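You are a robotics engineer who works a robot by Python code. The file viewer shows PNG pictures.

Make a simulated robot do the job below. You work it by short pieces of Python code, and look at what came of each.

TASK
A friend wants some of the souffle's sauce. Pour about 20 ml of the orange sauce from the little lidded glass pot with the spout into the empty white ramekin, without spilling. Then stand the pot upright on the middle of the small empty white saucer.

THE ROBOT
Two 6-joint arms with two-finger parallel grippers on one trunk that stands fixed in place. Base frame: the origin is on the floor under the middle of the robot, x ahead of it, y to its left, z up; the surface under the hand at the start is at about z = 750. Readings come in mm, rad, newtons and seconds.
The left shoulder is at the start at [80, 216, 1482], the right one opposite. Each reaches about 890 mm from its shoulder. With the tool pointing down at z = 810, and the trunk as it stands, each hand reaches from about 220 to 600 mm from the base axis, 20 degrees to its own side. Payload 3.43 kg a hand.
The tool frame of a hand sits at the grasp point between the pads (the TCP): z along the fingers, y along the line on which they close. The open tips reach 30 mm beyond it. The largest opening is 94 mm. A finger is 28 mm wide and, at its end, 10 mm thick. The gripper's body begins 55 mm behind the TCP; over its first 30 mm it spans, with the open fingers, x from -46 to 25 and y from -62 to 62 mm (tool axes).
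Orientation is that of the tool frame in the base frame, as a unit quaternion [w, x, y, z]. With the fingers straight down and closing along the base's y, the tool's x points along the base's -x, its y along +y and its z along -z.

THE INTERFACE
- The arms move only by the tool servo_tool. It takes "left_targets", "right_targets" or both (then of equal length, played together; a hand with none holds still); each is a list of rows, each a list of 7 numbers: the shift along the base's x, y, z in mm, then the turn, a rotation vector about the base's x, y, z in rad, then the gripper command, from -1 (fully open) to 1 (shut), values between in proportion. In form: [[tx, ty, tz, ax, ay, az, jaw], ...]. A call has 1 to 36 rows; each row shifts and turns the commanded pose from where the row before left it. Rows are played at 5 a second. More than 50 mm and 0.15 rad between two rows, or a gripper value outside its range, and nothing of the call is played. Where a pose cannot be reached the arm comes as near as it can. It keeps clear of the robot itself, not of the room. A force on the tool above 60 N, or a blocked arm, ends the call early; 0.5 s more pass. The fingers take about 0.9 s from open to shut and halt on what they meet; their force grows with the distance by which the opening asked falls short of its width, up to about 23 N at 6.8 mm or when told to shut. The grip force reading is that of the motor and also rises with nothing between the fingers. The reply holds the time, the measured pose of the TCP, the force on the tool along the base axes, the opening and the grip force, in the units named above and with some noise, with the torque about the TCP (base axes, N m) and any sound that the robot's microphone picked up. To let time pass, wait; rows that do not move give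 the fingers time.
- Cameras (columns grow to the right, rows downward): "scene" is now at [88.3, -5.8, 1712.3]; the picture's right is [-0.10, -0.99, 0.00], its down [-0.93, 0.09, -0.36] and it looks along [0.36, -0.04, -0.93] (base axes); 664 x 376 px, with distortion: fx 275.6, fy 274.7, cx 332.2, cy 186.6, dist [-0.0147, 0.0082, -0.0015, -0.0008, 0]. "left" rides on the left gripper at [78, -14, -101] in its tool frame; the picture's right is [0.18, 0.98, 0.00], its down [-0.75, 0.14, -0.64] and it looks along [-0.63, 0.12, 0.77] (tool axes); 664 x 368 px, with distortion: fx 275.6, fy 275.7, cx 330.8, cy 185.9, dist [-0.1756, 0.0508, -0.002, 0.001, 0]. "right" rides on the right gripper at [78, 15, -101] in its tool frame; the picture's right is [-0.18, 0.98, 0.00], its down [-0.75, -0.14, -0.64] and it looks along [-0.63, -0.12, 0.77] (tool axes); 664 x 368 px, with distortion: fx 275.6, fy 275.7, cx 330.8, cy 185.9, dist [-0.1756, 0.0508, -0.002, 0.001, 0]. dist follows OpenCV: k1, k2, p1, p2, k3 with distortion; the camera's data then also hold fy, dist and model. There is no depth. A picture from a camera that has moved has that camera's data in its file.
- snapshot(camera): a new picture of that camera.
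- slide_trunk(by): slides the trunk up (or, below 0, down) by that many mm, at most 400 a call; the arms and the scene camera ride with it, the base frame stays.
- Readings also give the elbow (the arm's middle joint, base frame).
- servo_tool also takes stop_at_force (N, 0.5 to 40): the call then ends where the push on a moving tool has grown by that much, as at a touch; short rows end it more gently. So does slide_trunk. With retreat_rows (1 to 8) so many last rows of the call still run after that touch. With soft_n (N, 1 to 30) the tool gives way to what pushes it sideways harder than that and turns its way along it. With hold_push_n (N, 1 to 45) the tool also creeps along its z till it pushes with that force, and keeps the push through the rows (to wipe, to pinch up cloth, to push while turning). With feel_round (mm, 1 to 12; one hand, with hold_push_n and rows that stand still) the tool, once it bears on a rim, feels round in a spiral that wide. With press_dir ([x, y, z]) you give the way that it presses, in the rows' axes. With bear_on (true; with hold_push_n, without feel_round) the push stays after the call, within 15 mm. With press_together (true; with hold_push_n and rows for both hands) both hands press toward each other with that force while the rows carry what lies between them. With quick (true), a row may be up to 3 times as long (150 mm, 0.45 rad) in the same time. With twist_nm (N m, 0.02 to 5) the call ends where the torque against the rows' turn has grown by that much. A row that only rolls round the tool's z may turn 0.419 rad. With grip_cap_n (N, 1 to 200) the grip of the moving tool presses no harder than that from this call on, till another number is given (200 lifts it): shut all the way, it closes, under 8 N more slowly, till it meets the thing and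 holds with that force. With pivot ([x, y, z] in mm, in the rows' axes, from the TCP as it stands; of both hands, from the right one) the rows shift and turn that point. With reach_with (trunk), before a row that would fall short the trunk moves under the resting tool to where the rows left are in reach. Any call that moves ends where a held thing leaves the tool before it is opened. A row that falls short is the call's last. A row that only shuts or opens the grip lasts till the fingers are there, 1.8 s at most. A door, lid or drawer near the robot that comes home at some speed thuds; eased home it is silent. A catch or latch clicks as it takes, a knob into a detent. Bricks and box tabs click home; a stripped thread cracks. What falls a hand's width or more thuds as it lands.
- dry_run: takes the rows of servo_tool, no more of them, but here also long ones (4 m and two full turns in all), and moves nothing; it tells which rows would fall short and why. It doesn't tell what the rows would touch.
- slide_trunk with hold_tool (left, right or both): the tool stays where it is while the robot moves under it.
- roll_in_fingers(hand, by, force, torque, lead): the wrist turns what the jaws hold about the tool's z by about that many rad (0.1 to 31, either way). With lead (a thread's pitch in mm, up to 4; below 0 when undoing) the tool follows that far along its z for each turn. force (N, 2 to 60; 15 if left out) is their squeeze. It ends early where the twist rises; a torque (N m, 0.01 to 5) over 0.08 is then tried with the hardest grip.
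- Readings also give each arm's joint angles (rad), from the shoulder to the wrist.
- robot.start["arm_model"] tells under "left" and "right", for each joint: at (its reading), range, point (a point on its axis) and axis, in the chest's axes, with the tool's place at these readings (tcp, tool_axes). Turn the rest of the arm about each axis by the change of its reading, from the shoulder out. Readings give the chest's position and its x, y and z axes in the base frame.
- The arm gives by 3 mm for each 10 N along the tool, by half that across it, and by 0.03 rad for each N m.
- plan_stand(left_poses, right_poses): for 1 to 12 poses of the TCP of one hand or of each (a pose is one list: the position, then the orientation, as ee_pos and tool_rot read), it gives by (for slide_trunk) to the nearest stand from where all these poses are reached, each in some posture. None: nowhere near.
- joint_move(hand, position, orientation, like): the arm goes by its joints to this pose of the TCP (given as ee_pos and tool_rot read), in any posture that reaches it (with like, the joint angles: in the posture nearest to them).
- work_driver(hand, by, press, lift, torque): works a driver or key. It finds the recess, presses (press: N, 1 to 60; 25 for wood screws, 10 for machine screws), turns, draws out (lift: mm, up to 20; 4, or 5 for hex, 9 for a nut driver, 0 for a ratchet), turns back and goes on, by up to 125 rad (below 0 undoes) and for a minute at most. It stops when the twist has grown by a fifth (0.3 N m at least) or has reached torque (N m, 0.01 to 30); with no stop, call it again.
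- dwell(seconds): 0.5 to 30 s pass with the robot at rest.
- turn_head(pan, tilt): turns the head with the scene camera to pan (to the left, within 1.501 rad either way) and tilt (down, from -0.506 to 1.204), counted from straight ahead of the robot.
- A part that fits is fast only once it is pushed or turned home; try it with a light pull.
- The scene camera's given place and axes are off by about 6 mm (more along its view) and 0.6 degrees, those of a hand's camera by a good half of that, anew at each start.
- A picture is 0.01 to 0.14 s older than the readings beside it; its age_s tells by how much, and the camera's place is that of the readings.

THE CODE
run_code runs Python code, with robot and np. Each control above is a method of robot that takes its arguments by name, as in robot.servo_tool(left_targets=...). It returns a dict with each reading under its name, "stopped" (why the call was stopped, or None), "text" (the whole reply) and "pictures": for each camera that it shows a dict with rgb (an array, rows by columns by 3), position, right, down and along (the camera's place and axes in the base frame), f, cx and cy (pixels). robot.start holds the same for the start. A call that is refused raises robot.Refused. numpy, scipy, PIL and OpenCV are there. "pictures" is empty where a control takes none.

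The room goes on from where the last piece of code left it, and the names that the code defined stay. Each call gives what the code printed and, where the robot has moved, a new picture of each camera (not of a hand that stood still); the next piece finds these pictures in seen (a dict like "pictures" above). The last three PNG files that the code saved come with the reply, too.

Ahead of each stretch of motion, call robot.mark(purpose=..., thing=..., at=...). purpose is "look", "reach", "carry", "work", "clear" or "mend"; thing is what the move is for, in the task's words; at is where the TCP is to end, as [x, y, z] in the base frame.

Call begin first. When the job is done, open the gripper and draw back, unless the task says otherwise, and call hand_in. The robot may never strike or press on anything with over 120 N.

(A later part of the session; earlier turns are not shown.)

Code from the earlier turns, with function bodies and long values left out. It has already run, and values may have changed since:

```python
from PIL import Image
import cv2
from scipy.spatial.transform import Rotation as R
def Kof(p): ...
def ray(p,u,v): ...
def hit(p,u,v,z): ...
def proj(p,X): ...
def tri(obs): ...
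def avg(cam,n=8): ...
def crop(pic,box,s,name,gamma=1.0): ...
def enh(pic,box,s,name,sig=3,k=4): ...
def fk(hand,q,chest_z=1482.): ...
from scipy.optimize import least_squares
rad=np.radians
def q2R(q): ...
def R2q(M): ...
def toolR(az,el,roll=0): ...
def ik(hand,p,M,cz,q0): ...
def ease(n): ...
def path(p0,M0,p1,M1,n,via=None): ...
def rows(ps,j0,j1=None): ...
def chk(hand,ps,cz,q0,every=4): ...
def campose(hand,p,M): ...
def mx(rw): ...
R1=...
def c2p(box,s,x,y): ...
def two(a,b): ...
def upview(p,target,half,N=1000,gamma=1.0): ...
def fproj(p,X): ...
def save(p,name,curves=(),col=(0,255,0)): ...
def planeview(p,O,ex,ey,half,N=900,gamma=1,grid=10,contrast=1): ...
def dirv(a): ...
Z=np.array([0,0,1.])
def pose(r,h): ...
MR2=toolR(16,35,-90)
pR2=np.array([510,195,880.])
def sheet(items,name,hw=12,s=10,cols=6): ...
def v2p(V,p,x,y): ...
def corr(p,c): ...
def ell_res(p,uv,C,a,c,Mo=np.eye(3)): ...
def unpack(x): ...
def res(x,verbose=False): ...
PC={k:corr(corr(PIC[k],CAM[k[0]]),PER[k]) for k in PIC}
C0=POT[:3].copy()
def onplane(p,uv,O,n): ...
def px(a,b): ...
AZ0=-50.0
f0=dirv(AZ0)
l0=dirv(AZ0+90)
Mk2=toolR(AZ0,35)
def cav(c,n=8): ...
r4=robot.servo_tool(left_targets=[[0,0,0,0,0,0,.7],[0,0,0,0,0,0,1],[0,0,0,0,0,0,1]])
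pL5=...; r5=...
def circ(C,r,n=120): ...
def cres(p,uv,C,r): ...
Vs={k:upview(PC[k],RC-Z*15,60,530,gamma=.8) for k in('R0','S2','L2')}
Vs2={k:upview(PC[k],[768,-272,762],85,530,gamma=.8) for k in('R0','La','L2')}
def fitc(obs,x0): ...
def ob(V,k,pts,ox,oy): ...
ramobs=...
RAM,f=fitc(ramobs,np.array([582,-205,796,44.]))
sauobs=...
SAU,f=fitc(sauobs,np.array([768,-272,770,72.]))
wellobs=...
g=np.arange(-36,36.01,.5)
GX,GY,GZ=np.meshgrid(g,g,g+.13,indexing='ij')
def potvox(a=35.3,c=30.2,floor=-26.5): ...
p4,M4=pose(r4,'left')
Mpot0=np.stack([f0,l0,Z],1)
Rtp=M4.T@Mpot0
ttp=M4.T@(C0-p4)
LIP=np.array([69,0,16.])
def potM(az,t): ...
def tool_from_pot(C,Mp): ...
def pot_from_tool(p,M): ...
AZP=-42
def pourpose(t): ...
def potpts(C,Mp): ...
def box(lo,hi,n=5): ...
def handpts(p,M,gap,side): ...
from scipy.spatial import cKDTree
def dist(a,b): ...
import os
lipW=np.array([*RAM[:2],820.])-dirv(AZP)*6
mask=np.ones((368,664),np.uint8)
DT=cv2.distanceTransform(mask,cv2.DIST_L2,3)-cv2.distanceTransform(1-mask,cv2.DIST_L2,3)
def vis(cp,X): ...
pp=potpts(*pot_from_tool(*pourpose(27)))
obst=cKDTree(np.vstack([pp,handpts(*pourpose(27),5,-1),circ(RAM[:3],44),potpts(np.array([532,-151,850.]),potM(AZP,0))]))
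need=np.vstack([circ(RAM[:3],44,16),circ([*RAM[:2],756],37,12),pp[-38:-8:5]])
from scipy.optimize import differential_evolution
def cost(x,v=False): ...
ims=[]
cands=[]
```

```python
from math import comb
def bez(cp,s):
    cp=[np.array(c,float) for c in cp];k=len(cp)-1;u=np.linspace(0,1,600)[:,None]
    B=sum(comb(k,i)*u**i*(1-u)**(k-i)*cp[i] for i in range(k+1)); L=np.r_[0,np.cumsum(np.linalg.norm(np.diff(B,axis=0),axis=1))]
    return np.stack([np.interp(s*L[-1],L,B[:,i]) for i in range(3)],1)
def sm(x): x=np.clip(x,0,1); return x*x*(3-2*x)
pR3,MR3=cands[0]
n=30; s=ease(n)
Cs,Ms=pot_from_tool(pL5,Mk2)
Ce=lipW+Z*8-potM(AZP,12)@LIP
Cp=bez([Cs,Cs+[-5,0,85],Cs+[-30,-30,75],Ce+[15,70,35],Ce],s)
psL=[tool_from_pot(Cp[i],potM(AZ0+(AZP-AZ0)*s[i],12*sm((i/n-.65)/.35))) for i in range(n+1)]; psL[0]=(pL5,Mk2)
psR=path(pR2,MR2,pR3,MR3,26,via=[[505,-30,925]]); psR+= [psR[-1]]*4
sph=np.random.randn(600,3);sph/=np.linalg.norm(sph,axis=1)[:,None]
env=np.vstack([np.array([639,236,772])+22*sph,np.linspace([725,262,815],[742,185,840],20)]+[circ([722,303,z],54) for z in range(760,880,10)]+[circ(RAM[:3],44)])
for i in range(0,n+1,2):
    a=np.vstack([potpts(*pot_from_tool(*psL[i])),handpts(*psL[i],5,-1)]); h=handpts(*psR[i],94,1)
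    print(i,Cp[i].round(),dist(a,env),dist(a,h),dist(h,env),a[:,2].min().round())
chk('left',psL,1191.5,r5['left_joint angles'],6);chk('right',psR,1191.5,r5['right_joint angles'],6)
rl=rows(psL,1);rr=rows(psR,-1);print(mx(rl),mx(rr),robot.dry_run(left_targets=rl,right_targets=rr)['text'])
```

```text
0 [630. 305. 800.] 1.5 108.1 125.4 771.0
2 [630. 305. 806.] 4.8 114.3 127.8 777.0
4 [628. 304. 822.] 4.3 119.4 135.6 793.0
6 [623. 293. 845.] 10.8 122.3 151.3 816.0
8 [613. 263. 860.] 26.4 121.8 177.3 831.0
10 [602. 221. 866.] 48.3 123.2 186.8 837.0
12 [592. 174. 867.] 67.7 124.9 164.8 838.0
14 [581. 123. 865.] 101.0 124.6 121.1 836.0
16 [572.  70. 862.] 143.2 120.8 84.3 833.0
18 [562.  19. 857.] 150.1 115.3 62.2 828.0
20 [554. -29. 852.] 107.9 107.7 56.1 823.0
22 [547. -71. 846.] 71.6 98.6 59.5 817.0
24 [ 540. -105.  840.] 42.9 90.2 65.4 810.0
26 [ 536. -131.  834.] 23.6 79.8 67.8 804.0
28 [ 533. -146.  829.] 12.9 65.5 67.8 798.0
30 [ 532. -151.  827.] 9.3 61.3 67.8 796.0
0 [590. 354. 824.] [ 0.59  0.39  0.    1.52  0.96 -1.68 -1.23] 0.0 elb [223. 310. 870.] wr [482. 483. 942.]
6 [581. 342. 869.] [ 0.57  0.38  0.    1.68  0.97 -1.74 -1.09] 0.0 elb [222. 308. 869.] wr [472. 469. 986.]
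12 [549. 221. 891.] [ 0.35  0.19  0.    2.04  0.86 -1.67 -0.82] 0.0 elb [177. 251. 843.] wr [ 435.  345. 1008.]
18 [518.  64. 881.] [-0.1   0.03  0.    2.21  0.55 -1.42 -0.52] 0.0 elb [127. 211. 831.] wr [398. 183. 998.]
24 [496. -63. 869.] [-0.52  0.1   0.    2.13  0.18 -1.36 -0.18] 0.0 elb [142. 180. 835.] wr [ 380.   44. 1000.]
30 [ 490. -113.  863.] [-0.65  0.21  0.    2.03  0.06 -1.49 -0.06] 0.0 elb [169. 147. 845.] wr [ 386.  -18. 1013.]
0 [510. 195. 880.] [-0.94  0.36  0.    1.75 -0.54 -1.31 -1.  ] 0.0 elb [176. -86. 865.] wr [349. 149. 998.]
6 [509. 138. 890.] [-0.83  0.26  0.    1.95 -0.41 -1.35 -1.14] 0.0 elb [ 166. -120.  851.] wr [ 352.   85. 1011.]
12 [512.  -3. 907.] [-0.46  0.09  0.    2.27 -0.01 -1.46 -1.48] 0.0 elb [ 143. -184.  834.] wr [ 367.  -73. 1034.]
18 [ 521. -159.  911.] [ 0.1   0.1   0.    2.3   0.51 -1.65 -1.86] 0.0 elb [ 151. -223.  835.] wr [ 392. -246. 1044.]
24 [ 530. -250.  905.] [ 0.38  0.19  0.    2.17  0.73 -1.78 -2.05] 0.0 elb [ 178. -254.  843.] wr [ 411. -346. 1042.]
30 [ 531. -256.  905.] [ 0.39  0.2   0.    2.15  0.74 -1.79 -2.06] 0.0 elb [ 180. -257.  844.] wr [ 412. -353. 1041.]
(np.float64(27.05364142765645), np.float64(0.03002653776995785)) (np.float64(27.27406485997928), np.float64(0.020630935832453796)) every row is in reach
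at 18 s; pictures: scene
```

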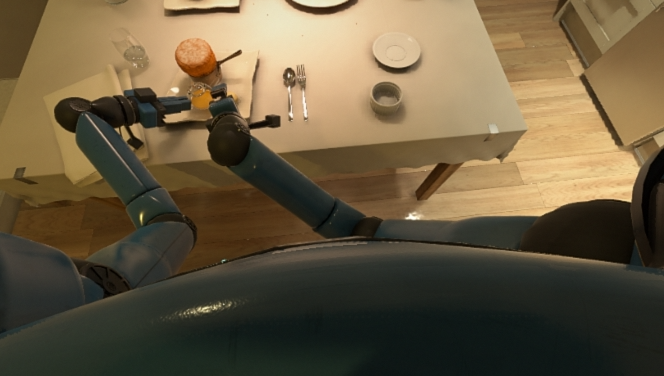

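```python
Ce=lipW+Z*11-potM(AZP,12)@LIP
Cp=bez([Cs,Cs+[-28,3,85],Cs+[-45,-30,75],Ce+[10,70,35],Ce],s)
psL=[tool_from_pot(Cp[i],potM(AZ0+(AZP-AZ0)*s[i],12*sm((i/n-.65)/.35))) for i in range(n+1)]; psL[0]=(pL5,Mk2)
print([dist(potpts(*pot_from_tool(*x)),env) for x in psL[:10]])
robot.mark(purpose='carry',thing='little lidded glass pot, to the empty white ramekin',at=psL[-1][0].tolist())
r6=robot.servo_tool(left_targets=rows(psL,1),right_targets=rr); print(r6['text'])
curL=psL[-1];curR=psR[-1]
R6=cav('right');L6=cav('left');S6=cav('scene')
C6,M6=pot_from_tool(*pose(r6,'left'))
V6=upview(R6,[*RAM[:2],780],55,1100,gamma=.7); save(V6,'a.png',[circ(RAM[:3],44)])
im=planeview(R6,C6,M6[:,0],M6[:,2],80,1000,contrast=2,gamma=.7);Image.fromarray(im).save('b.png')
save(upview(L6,[*RAM[:2],790],80),'c.png',[circ(RAM[:3],44),[C6+M6@LIP]])
```

```text
[np.float64(1.5), np.float64(2.4), np.float64(5.7), np.float64(5.9), np.float64(9.0), np.float64(13.8), np.float64(20.0), np.float64(27.8), np.float64(37.2), np.float64(48.9)]
time_s: 23.8
left_ee_pos: [488.7, -112.0, 866.6]
left_tool_rot: [0.345, 0.331, 0.868, -0.133]
left_contact_force: [0.3, 0.4, -0.3]
left_wrist_torque: [0.06, 0.03, -0.01]
left_finger_gap: 5.0
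left_finger_force: 23.0
left_joint angles: [-0.653, 0.213, 0.0, 2.033, 0.056, -1.491, -0.061]
left_elbow: [172.9, 147.4, 847.9]
right_ee_pos: [529.9, -255.4, 904.0]
right_tool_rot: [-0.384, 0.781, -0.473, 0.135]
right_contact_force: [-0.1, -0.7, -0.4]
right_wrist_torque: [-0.01, -0.02, 0.0]
right_finger_gap: 94.2
right_finger_force: 0.0
right_joint angles: [0.391, 0.197, 0.0, 2.155, 0.737, -1.792, -2.059]
right_elbow: [179.2, -255.5, 840.4]
left joints allow a turn about the tool's z of: [2.793, -2.967]
right joints allow a turn about the tool's z of: [5.061, -0.873]
trunk travel left (down, up): [-523.0, 317.0]
chest position: [0.2, -0.5, 1191.5]
chest axes: [[1.0, 0.0, -0.0003], [0.0, 1.0, 0.0002], [0.0003, -0.0002, 1.0]]
head pan, tilt: [-0.101, 1.199]
at 24 s; pictures: scene, right, left, a.png, b.png, c.png
```

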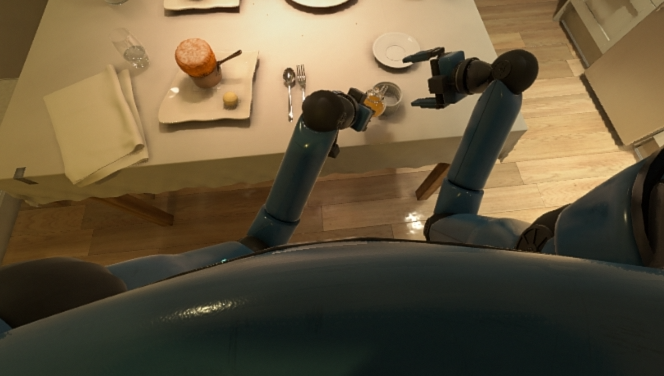

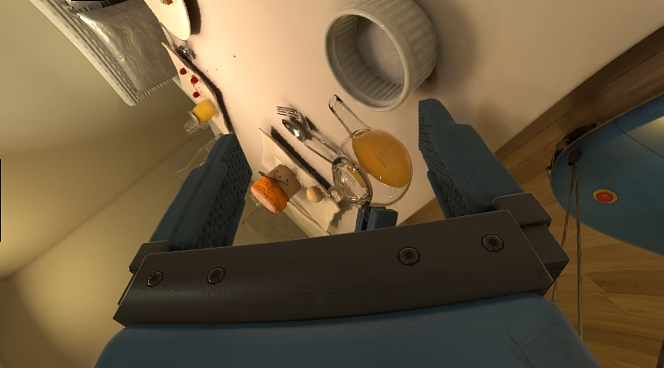

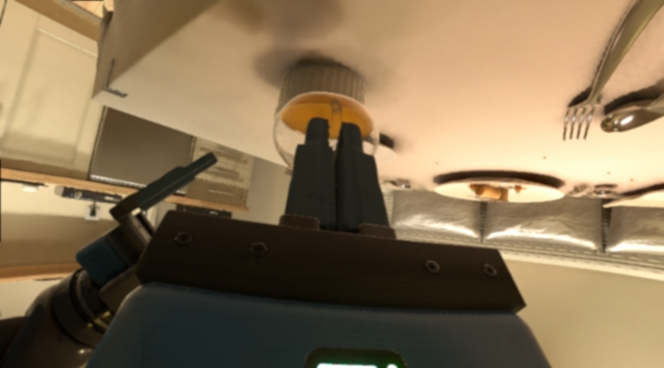

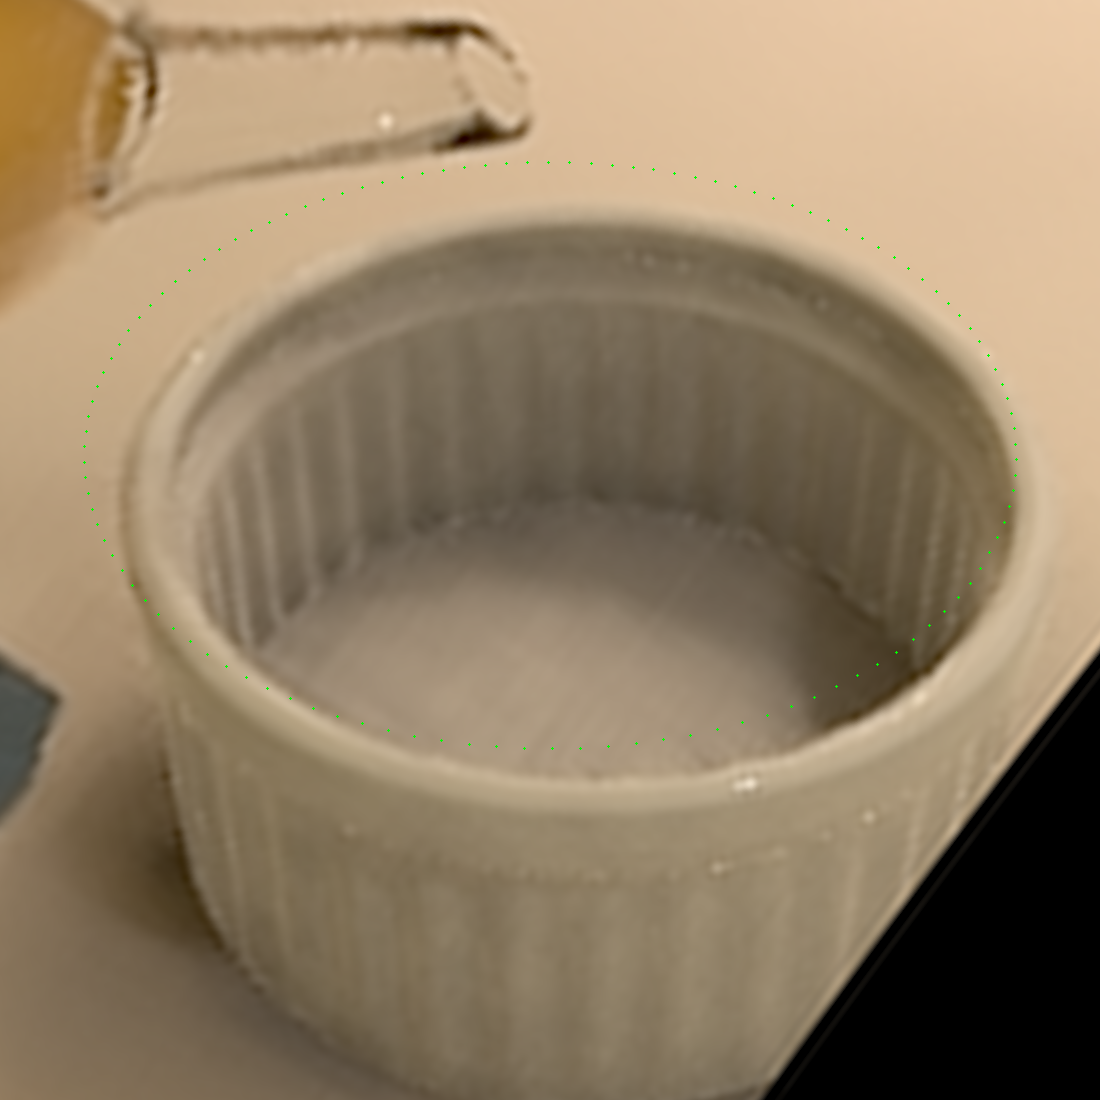

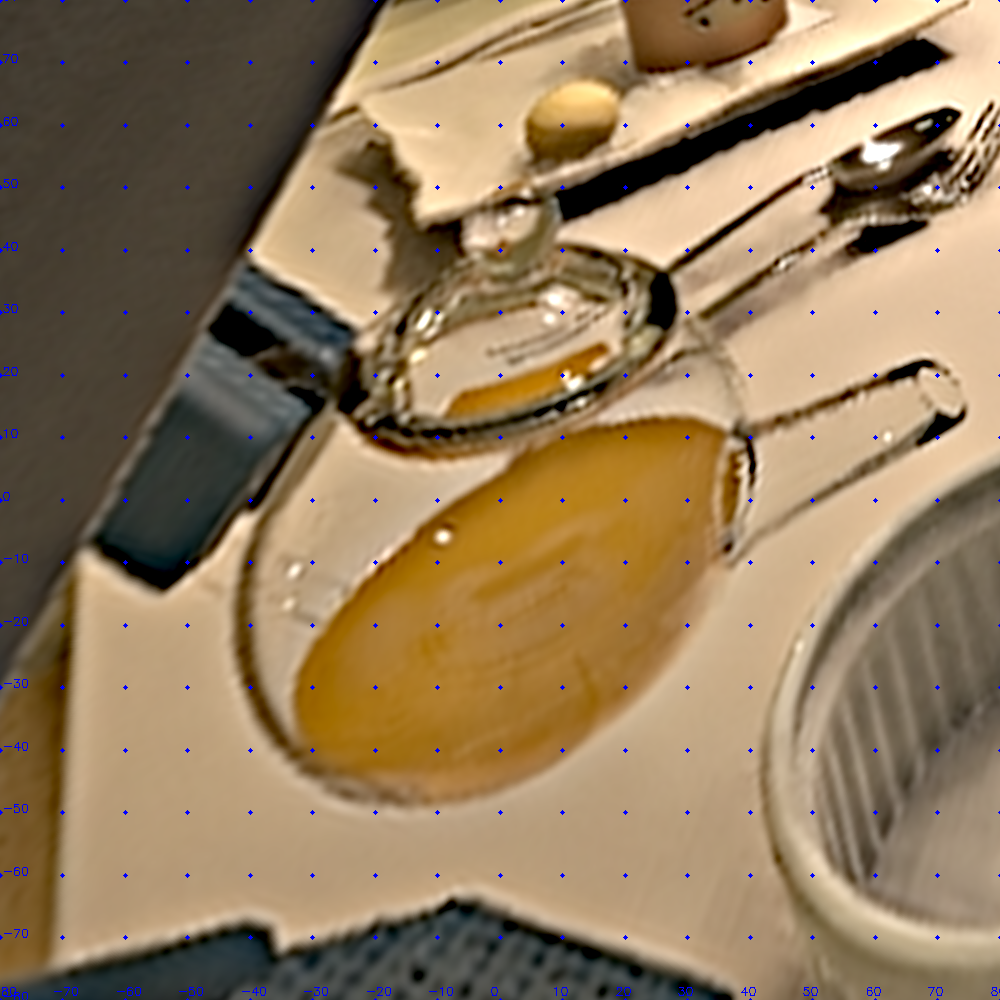

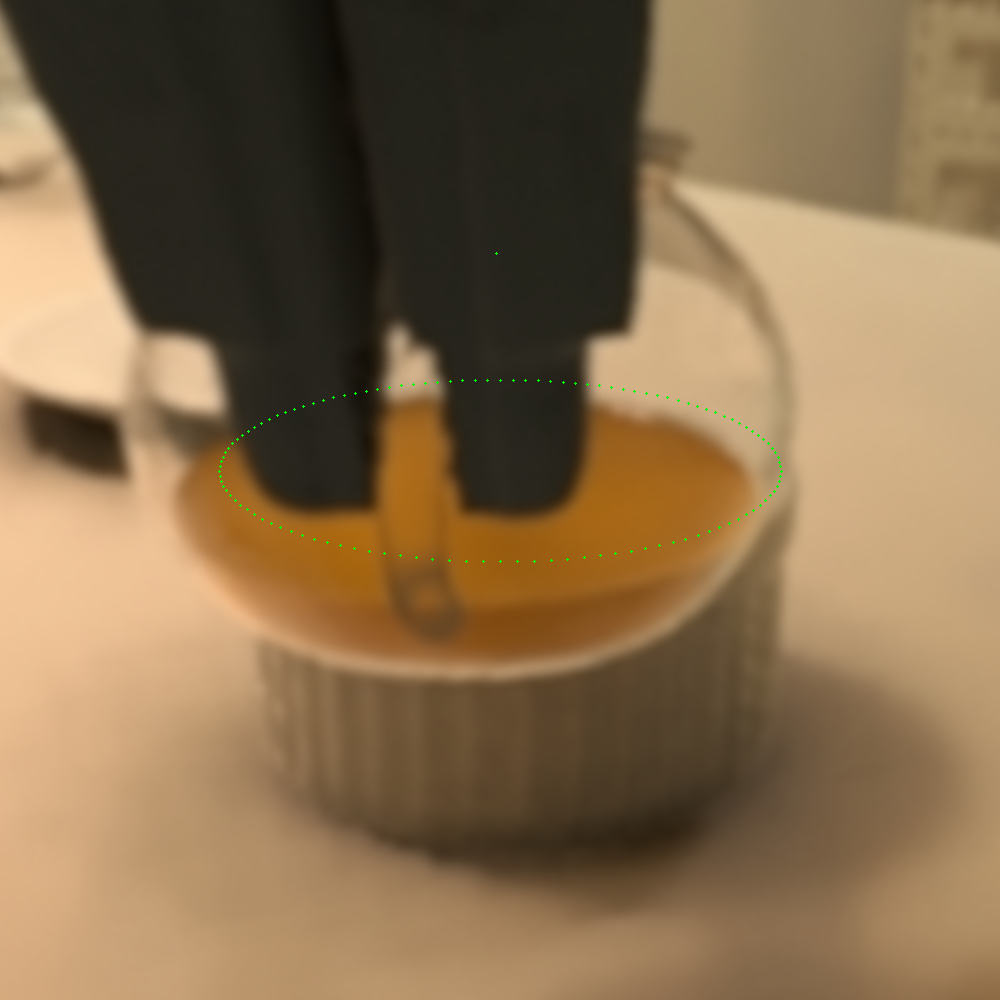

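```python
outer=[(120,490),(140,410),(200,335),(300,268),(420,222),(590,200),(760,222),(880,272),(990,360),(1045,450),(1058,520)]
inner=[(172,470),(250,335),(400,255),(590,225),(780,255),(930,345),(1015,490),(990,600),(930,675),(790,752),(590,780),(400,745),(270,675),(195,590)]
floor=[(255,650),(290,618),(350,570),(420,530),(500,508),(590,502),(680,512),(770,543),(840,585),(915,660)]
def f(x):
    C=RAM[:3]+x[:3]-10
    return np.r_[cres(V6,outer,C-Z*1,43.9),cres(V6,inner,C,x[3]),cres(V6,floor,C-Z*x[4],x[5])]/10
s_=least_squares(f,[10,10,10,40,42,37],diff_step=1e-3); print(s_.x,s_.fun.round(1))
RC6=RAM[:3]+s_.x[:3]-10; FLZ=RC6[2]-s_.x[4]; FLR=s_.x[5]; print(RC6,FLZ,FLR)
fl0=ob(Vs,'R0',[(250,108),(170,135),(120,215),(350,130),(420,195),(437,260)],0,0)
print('R0 floor radius',least_squares(lambda x:cres(*fl0,RAM[:3]-Z*s_.x[4],x[0]),[37.],diff_step=1e-3).x)
save(V6,'a.png',[circ(RC6,43.9),circ(RC6,s_.x[3]),circ([*RC6[:2],FLZ],FLR)])
VP6=upview(R6,C6+dirv(AZP)*15,65,1100,gamma=.7); save(VP6,'b.png')
print(pose(r6,'right')[0]+pose(r6,'right')[1]@[78,15,-101],avg('right',1)['position'],pR3+MR3@[78,15,-101],fk('right',r6['right_joint angles'],1191.5)[0])
```

```text
[ 9.829  1.664  9.946 39.353 36.224 36.852] [-0.3  0.3  0.3  0.3  0.6  0.9  0.9  0.3 -0.4 -0.7 -0.7 -0.6 -0.2 -0.2  0.1  0.1 -0.6 -0.1  0.1  0.6  0.8  0.6  0.1 -0.3 -0.5  0.5 -0.3 -0.4  0.2  0.2  0.2
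  0.1 -0.1 -0.3  0. ]
[ 588.771 -211.133  797.233] 761.0086204580084 36.85150585264334
R0 floor radius [37.786]
[ 502.574 -372.726  948.698] [ 503.2 -371.7  949.7] [ 502.934 -373.724  949.18 ] [ 529.415 -255.63   904.114]
at 24 s; pictures: a.png, b.png
```

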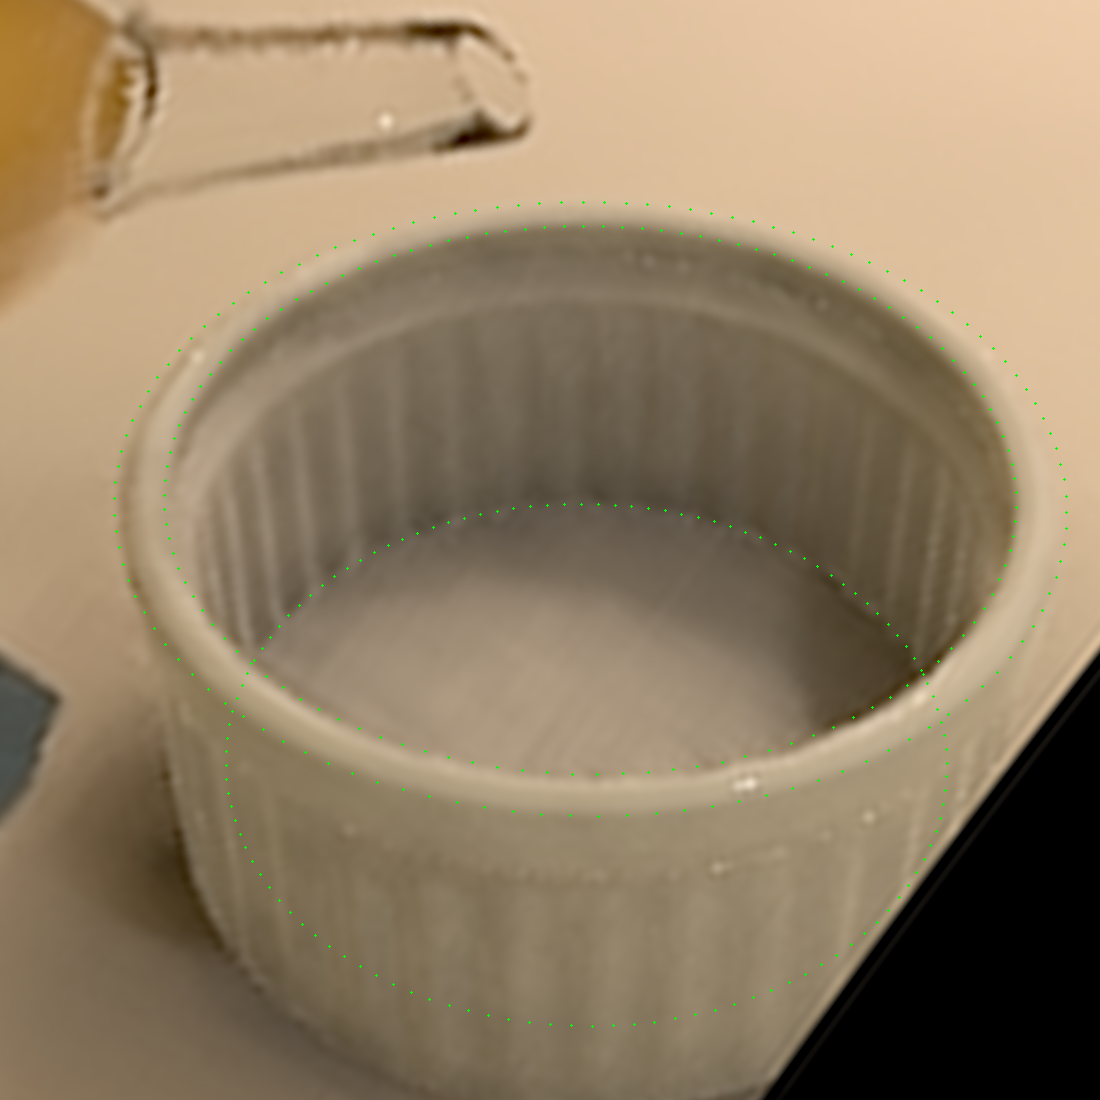

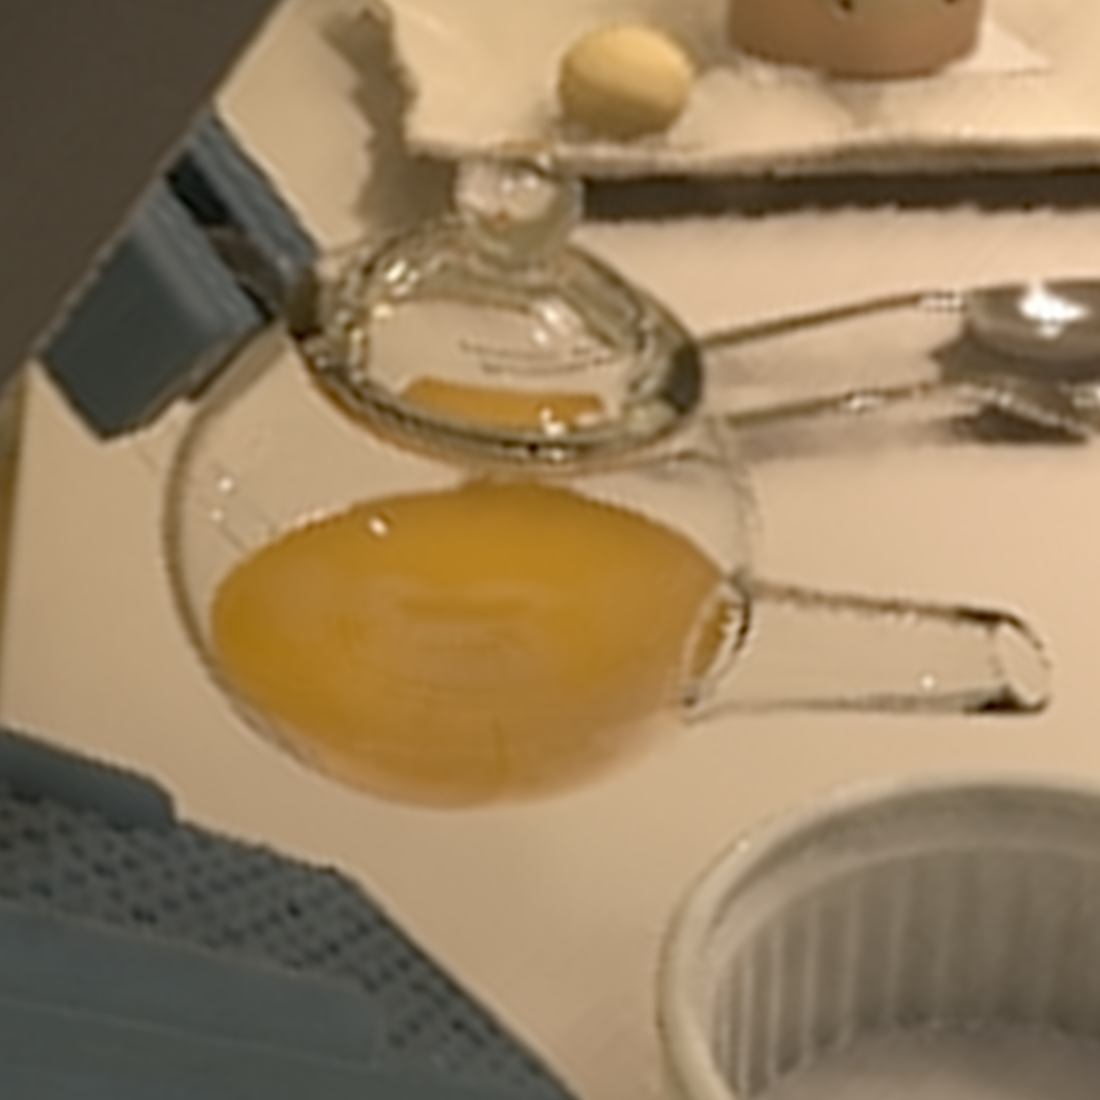

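```python
def tiltpath(t0,t1,n,l0_,l1_):
    out=[]
    for u in ease(n):
        Mp=potM(AZP,t0+(t1-t0)*u); out.append(tool_from_pot(l0_+(l1_-l0_)*u-Mp@LIP,Mp))
    return out
lipA=lipW+Z*11; lipW=lipW+np.array([0,-2,0.])
ps=tiltpath(12,23,12,lipA,lipW)
robot.mark(purpose='work',thing='pour about 20 ml of the orange sauce into the empty white ramekin',at=pourpose(28)[0].tolist())
HOLD=[0,0,0,0,0,0,1]
r7=robot.servo_tool(left_targets=rows(ps,1)+[HOLD]*3); curL=ps[-1]; tcur=23
def brief(r): print(r['time_s'],r['stopped'],{k[5:]:r[k] for k in r if k.startswith('left_') and 'elbow' not in k},[l for l in r['text'].split('\n') if 'sound' in l or 'heard' in l])
def tilt_of(r): return np.degrees(np.arcsin(-pot_from_tool(*pose(r,'left'))[1][2,0]))
brief(r7); print(tilt_of(r7))
def rview(n=1):
    q=dict(R6); q['rgb']=avg('right',n)['rgb']; return q
R7=rview()
save(upview(R7,[565,-190,800],85,1100,gamma=.7),'a.png')
```

```text
26.9 None {'ee_pos': [496.3, -122.0, 877.6], 'tool_rot': [0.26, 0.344, 0.897, -0.1], 'contact_force': [-0.3, 0.0, -1.3], 'mean force': [0.23, -0.18, -0.93], 'wrist_torque': [0.02, 0.04, 0.02], 'finger_gap': 5.0, 'finger_force': 22.9, 'joint angles': [-0.667, 0.368, 0.0, 1.936, 0.035, -1.742, -0.049]} []
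22.876226393607602
at 27 s; pictures: scene, left, a.png
```

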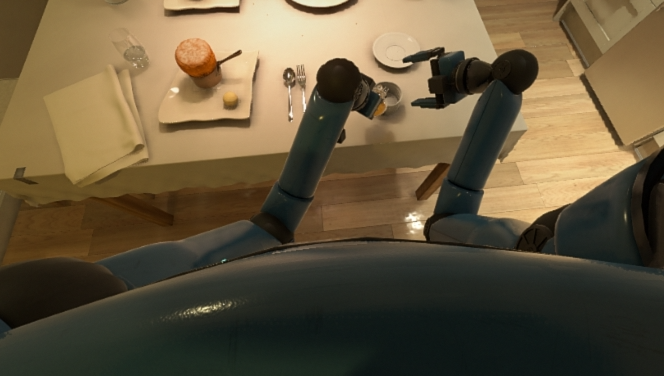

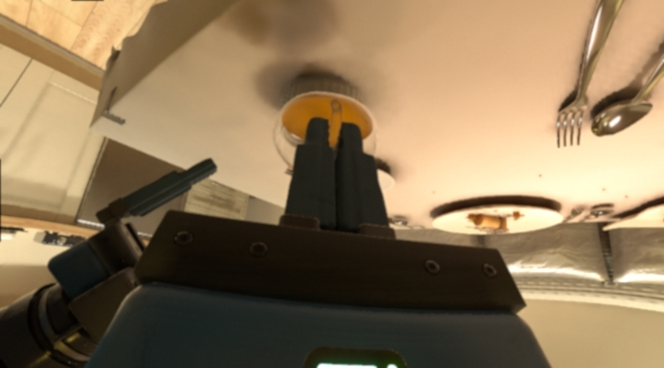

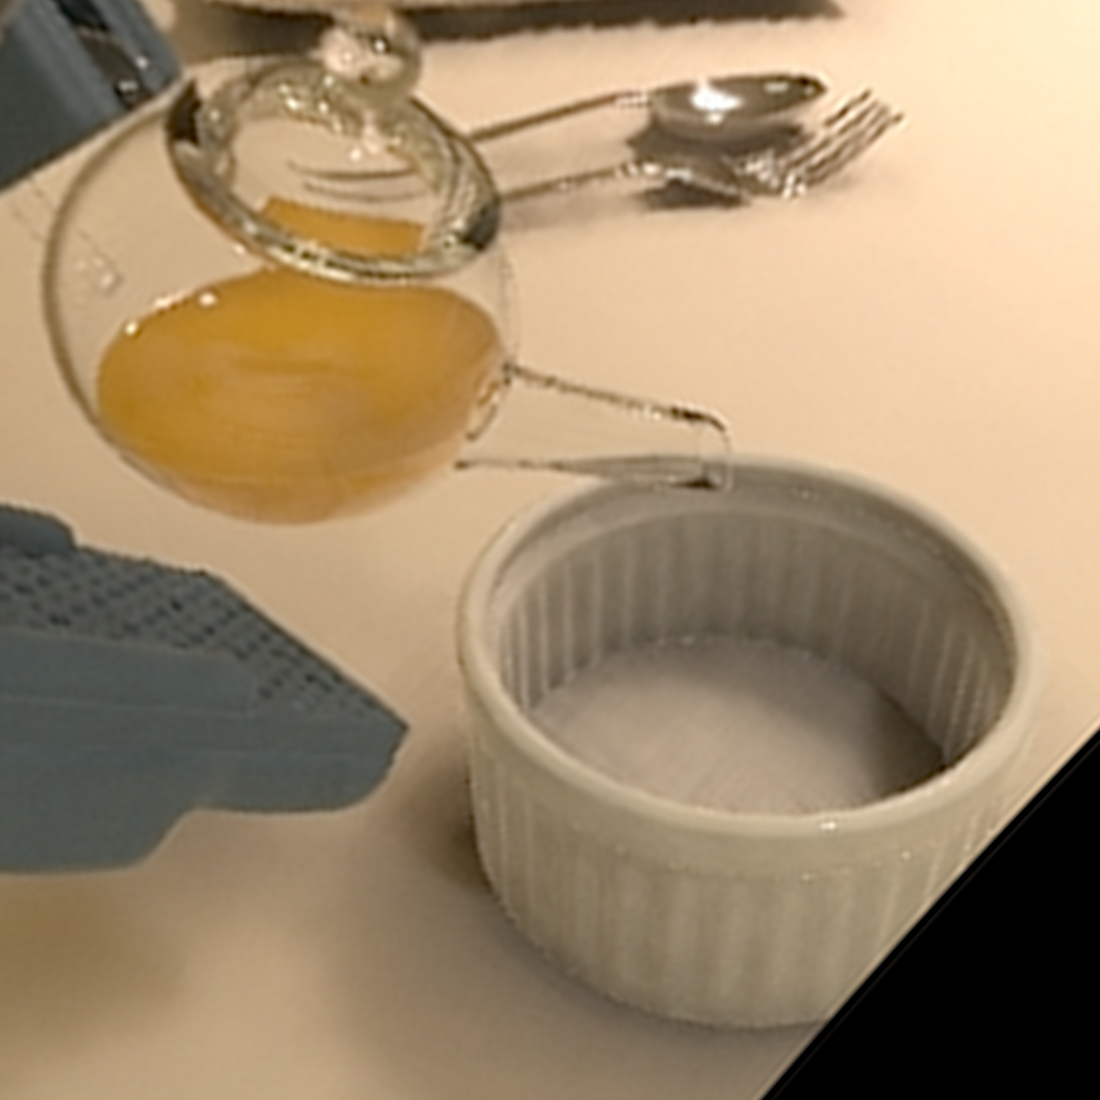

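```python
rm=np.zeros((368,664),np.uint8); cv2.fillPoly(rm,[fproj(R6,circ(RC6,39)).round().astype(np.int32)],1)
def orange(p): a=p['rgb'].astype(float); return (a[...,0]-a[...,2])/(a[...,0]+a[...,2]+1)
def cnt(p): return int(((orange(p)>.4)&(rm>0)).sum())
print(cnt(R7),cnt(R6))
def tilt(t,n=3,hold=1):
    global tcur,curL
    ps=[pourpose(x) for x in np.linspace(tcur,t,n+1)]
    r=robot.servo_tool(left_targets=rows(ps,1)+[HOLD]*hold); tcur=t; curL=ps[-1]; return r
LOG=[]
for t in(24.5,26,27.5,29):
    r8=tilt(t); R8=rview(); LOG.append((r8,R8)); print(t,r8['time_s'],tilt_of(r8),cnt(R8))
    if cnt(R8)>8 or r8['stopped']: break
brief(r8)
save(upview(R8,[565,-190,800],85,1100,gamma=.7),'a.png')
```

```text
77 54
24.5 27.8 24.28870841377485 92
27.8 None {'ee_pos': [496.8, -122.1, 882.3], 'tool_rot': [0.248, 0.345, 0.9, -0.098], 'contact_force': [-1.0, -0.5, -1.3], 'wrist_torque': [0.02, 0.03, 0.01], 'finger_gap': 5.0, 'finger_force': 22.7, 'joint angles': [-0.667, 0.391, 0.0, 1.92, 0.037, -1.773, -0.047]} []
at 28 s; pictures: scene, left, a.png
```

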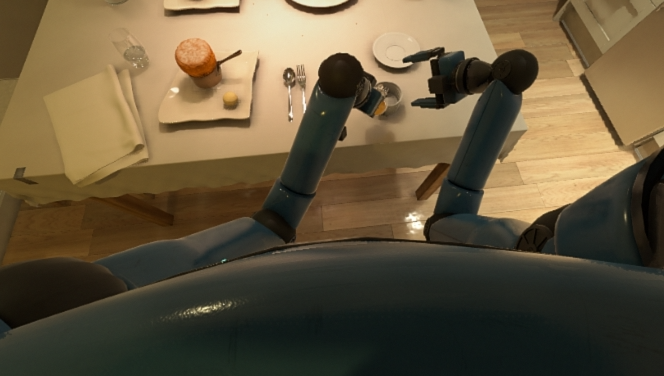

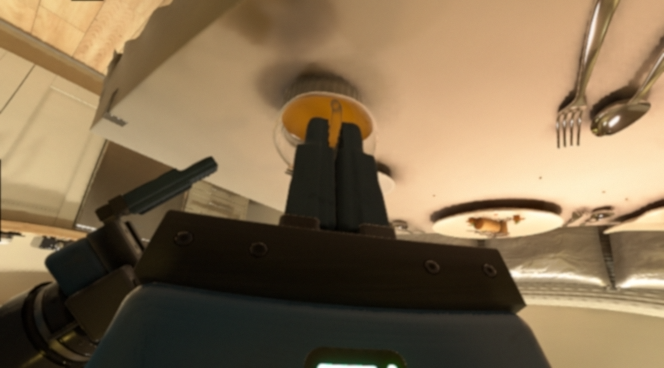

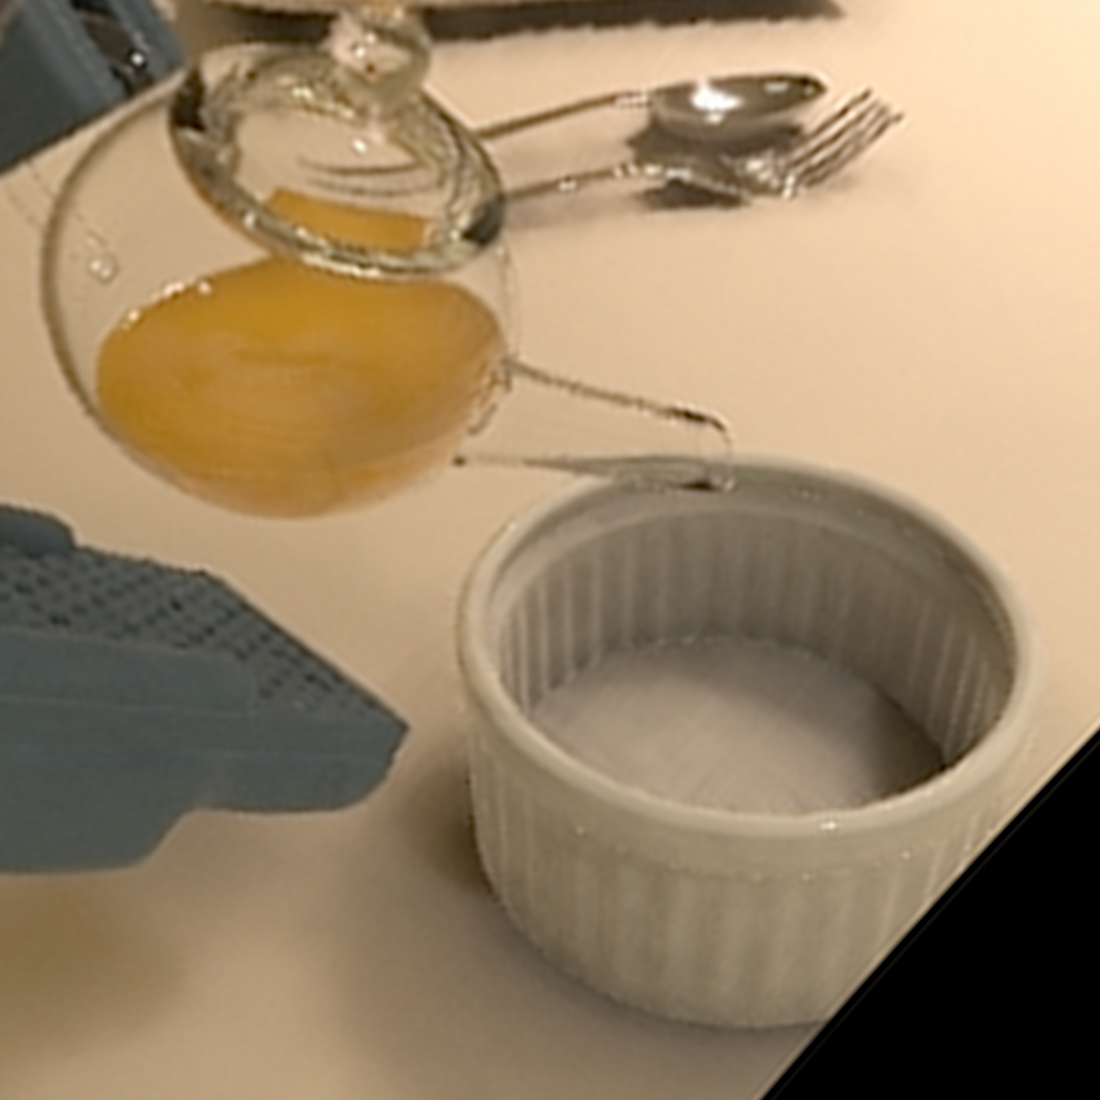

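```python
def orange(p): a=p['rgb'].astype(float); return (a[...,0]-a[...,2])-.33*(a[...,0]+a[...,2])
def cnt(p): return int(((orange(p)>22)&(rm>0)).sum())
print(cnt(R7),cnt(R8),orange(R8)[rm>0].max(),orange(R8)[160,378])
for t in(26,27.5,29,30.5,32):
    r8=tilt(t); R8=rview(); LOG.append((r8,R8)); print(t,r8['time_s'],tilt_of(r8),cnt(R8))
    if cnt(R8)>5 or r8['stopped']: break
brief(r8)
save(upview(R8,[565,-190,800],85,1100,gamma=.7),'a.png')
```

```text
0 0 20.13 76.55
26 28.7 26.006544604516385 0
27.5 29.6 27.363682950236704 0
29 30.5 28.976265649241448 0
30.5 31.5 30.355354073240715 206
31.5 None {'ee_pos': [502.4, -127.2, 895.5], 'tool_rot': [0.201, 0.349, 0.912, -0.077], 'contact_force': [0.5, 0.0, -1.3], 'wrist_torque': [0.05, 0.06, -0.03], 'finger_gap': 5.0, 'finger_force': 23.0, 'joint angles': [-0.672, 0.485, 0.0, 1.847, 0.028, -1.897, -0.045]} []
at 32 s; pictures: scene, left, a.png
```

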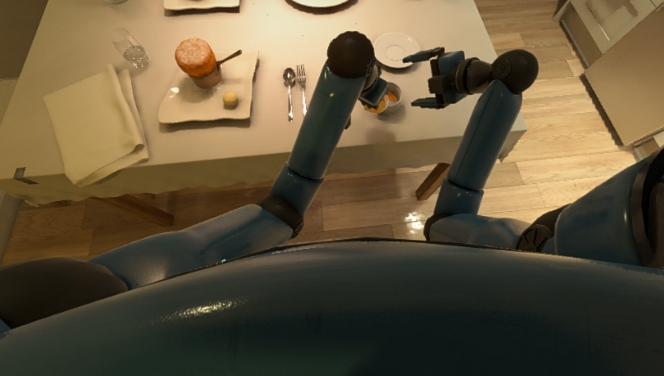

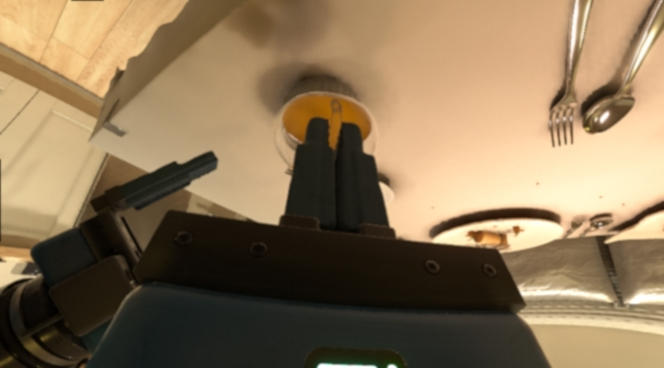

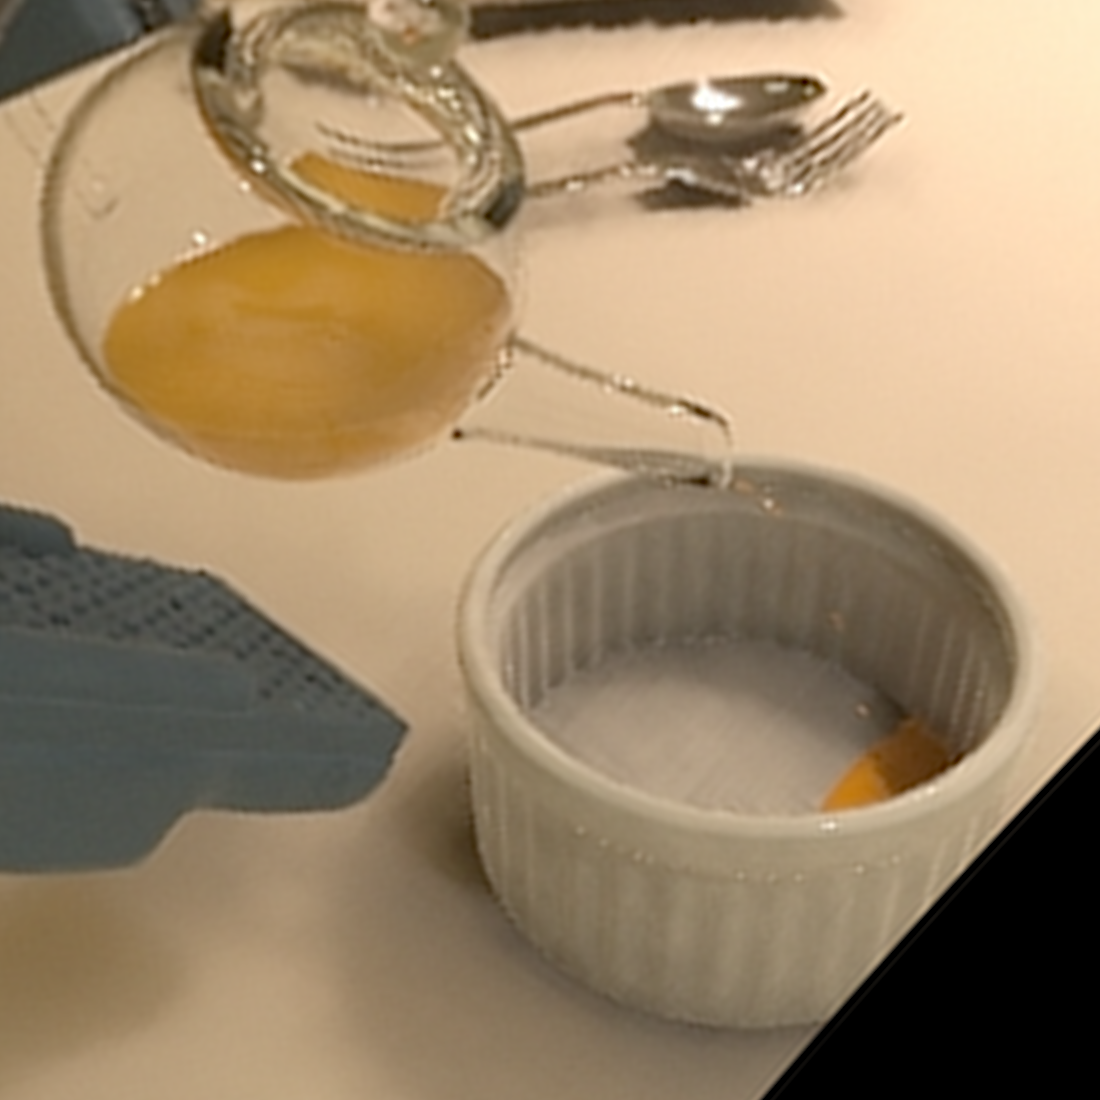

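```python
R9=rview(); print(cnt(R9))
save(upview(R9,[565,-190,800],85,1100,gamma=.7),'a.png')
```

```text
820
at 34 s; pictures: a.png
```

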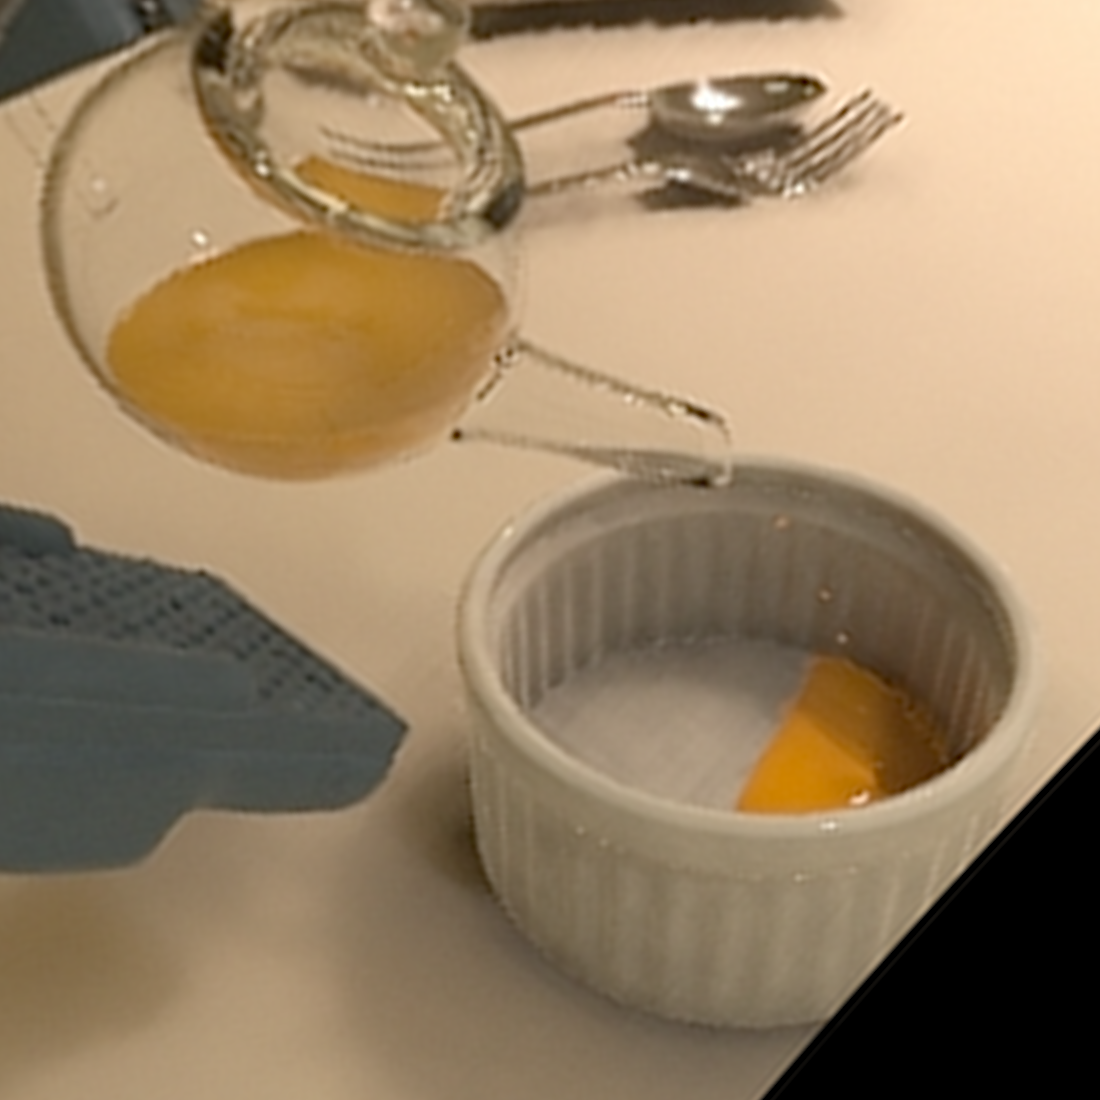

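```python
TG=np.array([540,-160,830.])
vx,vz=potvox(35.3,30.2,-26.5)
def vol(h,t): return ((-vx*np.sin(rad(t))+vz*np.cos(rad(t)))<h).sum()/8000
th_,ph_=np.meshgrid(np.linspace(0,2*np.pi,90),np.linspace(-np.pi/2,.6,50))
SURF=np.stack([35.3*np.cos(th_)*np.cos(ph_),35.3*np.sin(th_)*np.cos(ph_),np.maximum(30.2*np.sin(ph_),-26.5)],-1).reshape(-1,3)
def liqpts(h,Mp):
    W=SURF@Mp.T; A=Mp@np.diag([35.3,35.3,30.2]); nn=A[2]; k=np.linalg.norm(nn); nn=nn/k; d=h/k
    e1=np.cross(nn,[0,1,0]);e1/=np.linalg.norm(e1);e2=np.cross(nn,e1); a=np.linspace(0,2*np.pi,240)[:,None]
    ring=(d*nn+np.sqrt(1-d*d)*(np.cos(a)*e1+np.sin(a)*e2))@A.T
    return np.vstack([W[W[:,2]<h],ring]),ring
ANG=rad(np.r_[np.arange(112,181,6),np.arange(250,291,8),np.arange(10,46,7)]); DV=np.stack([np.cos(ANG),-np.sin(ANG)])
def potlevel(pic,r,name=None):
    C,Mp=pot_from_tool(*pose(r,'left')); C=C+[0,-5,0]
    V=upview(pic,C,50,400); a=V['rgb']; sat=(a[...,0]-a[...,2])/(a[...,0]+a[...,2]+1)
    m=((sat>.52)&(a[...,0]>90)).astype(np.uint8); m=cv2.morphologyEx(m,cv2.MORPH_OPEN,cv2.getStructuringElement(cv2.MORPH_ELLIPSE,(15,15)))
    c=max(cv2.findContours(m,cv2.RETR_EXTERNAL,cv2.CHAIN_APPROX_NONE)[0],key=cv2.contourArea)[:,0]
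    so=(c@DV).max(0)
    def f(x): return (fproj(V,liqpts(x[2],Mp)[0]+C+(x[0]-20)*V['right']+(x[1]-20)*V['down'])@DV).max(0)-so
    s=least_squares(f,[20,20,-11],diff_step=3e-3); x=s.x
    if name:
        V['rgb'][c[:,1],c[:,0]]=(0,0,255); save(V,name,[liqpts(x[2],Mp)[1][::4]+C+(x[0]-20)*V['right']+(x[1]-20)*V['down']])
    return round(vol(x[2],tilt_of(r)),1),(x-[20,20,0]).round(2),round(s.fun.std()/4,2)
print(potlevel(R6,r6),potlevel(R7,r7))
for r_,p_ in LOG: print(r_['time_s'],potlevel(p_,r_,'a.png'))
print(potlevel(R9,r8,'b.png'))
```

```text
(np.float64(31.0), array([  1.29,  -2.2 , -12.61]), np.float64(0.41)) (np.float64(31.7), array([  0.49,  -3.92, -12.66]), np.float64(0.53))
27.8 (np.float64(32.4), array([  1.17,  -1.76, -12.46]), np.float64(0.56))
28.7 (np.float64(32.6), array([  0.88,  -2.24, -12.45]), np.float64(0.54))
29.6 (np.float64(31.7), array([  0.36,  -1.7 , -12.77]), np.float64(0.51))
30.5 (np.float64(29.8), array([  0.19,  -1.16, -13.43]), np.float64(0.47))
31.5 (np.float64(28.1), array([  0.48,  -1.27, -14.06]), np.float64(0.53))
(np.float64(26.6), array([  0.71,  -1.12, -14.56]), np.float64(0.45))
at 34 s; pictures: a.png, b.png
```

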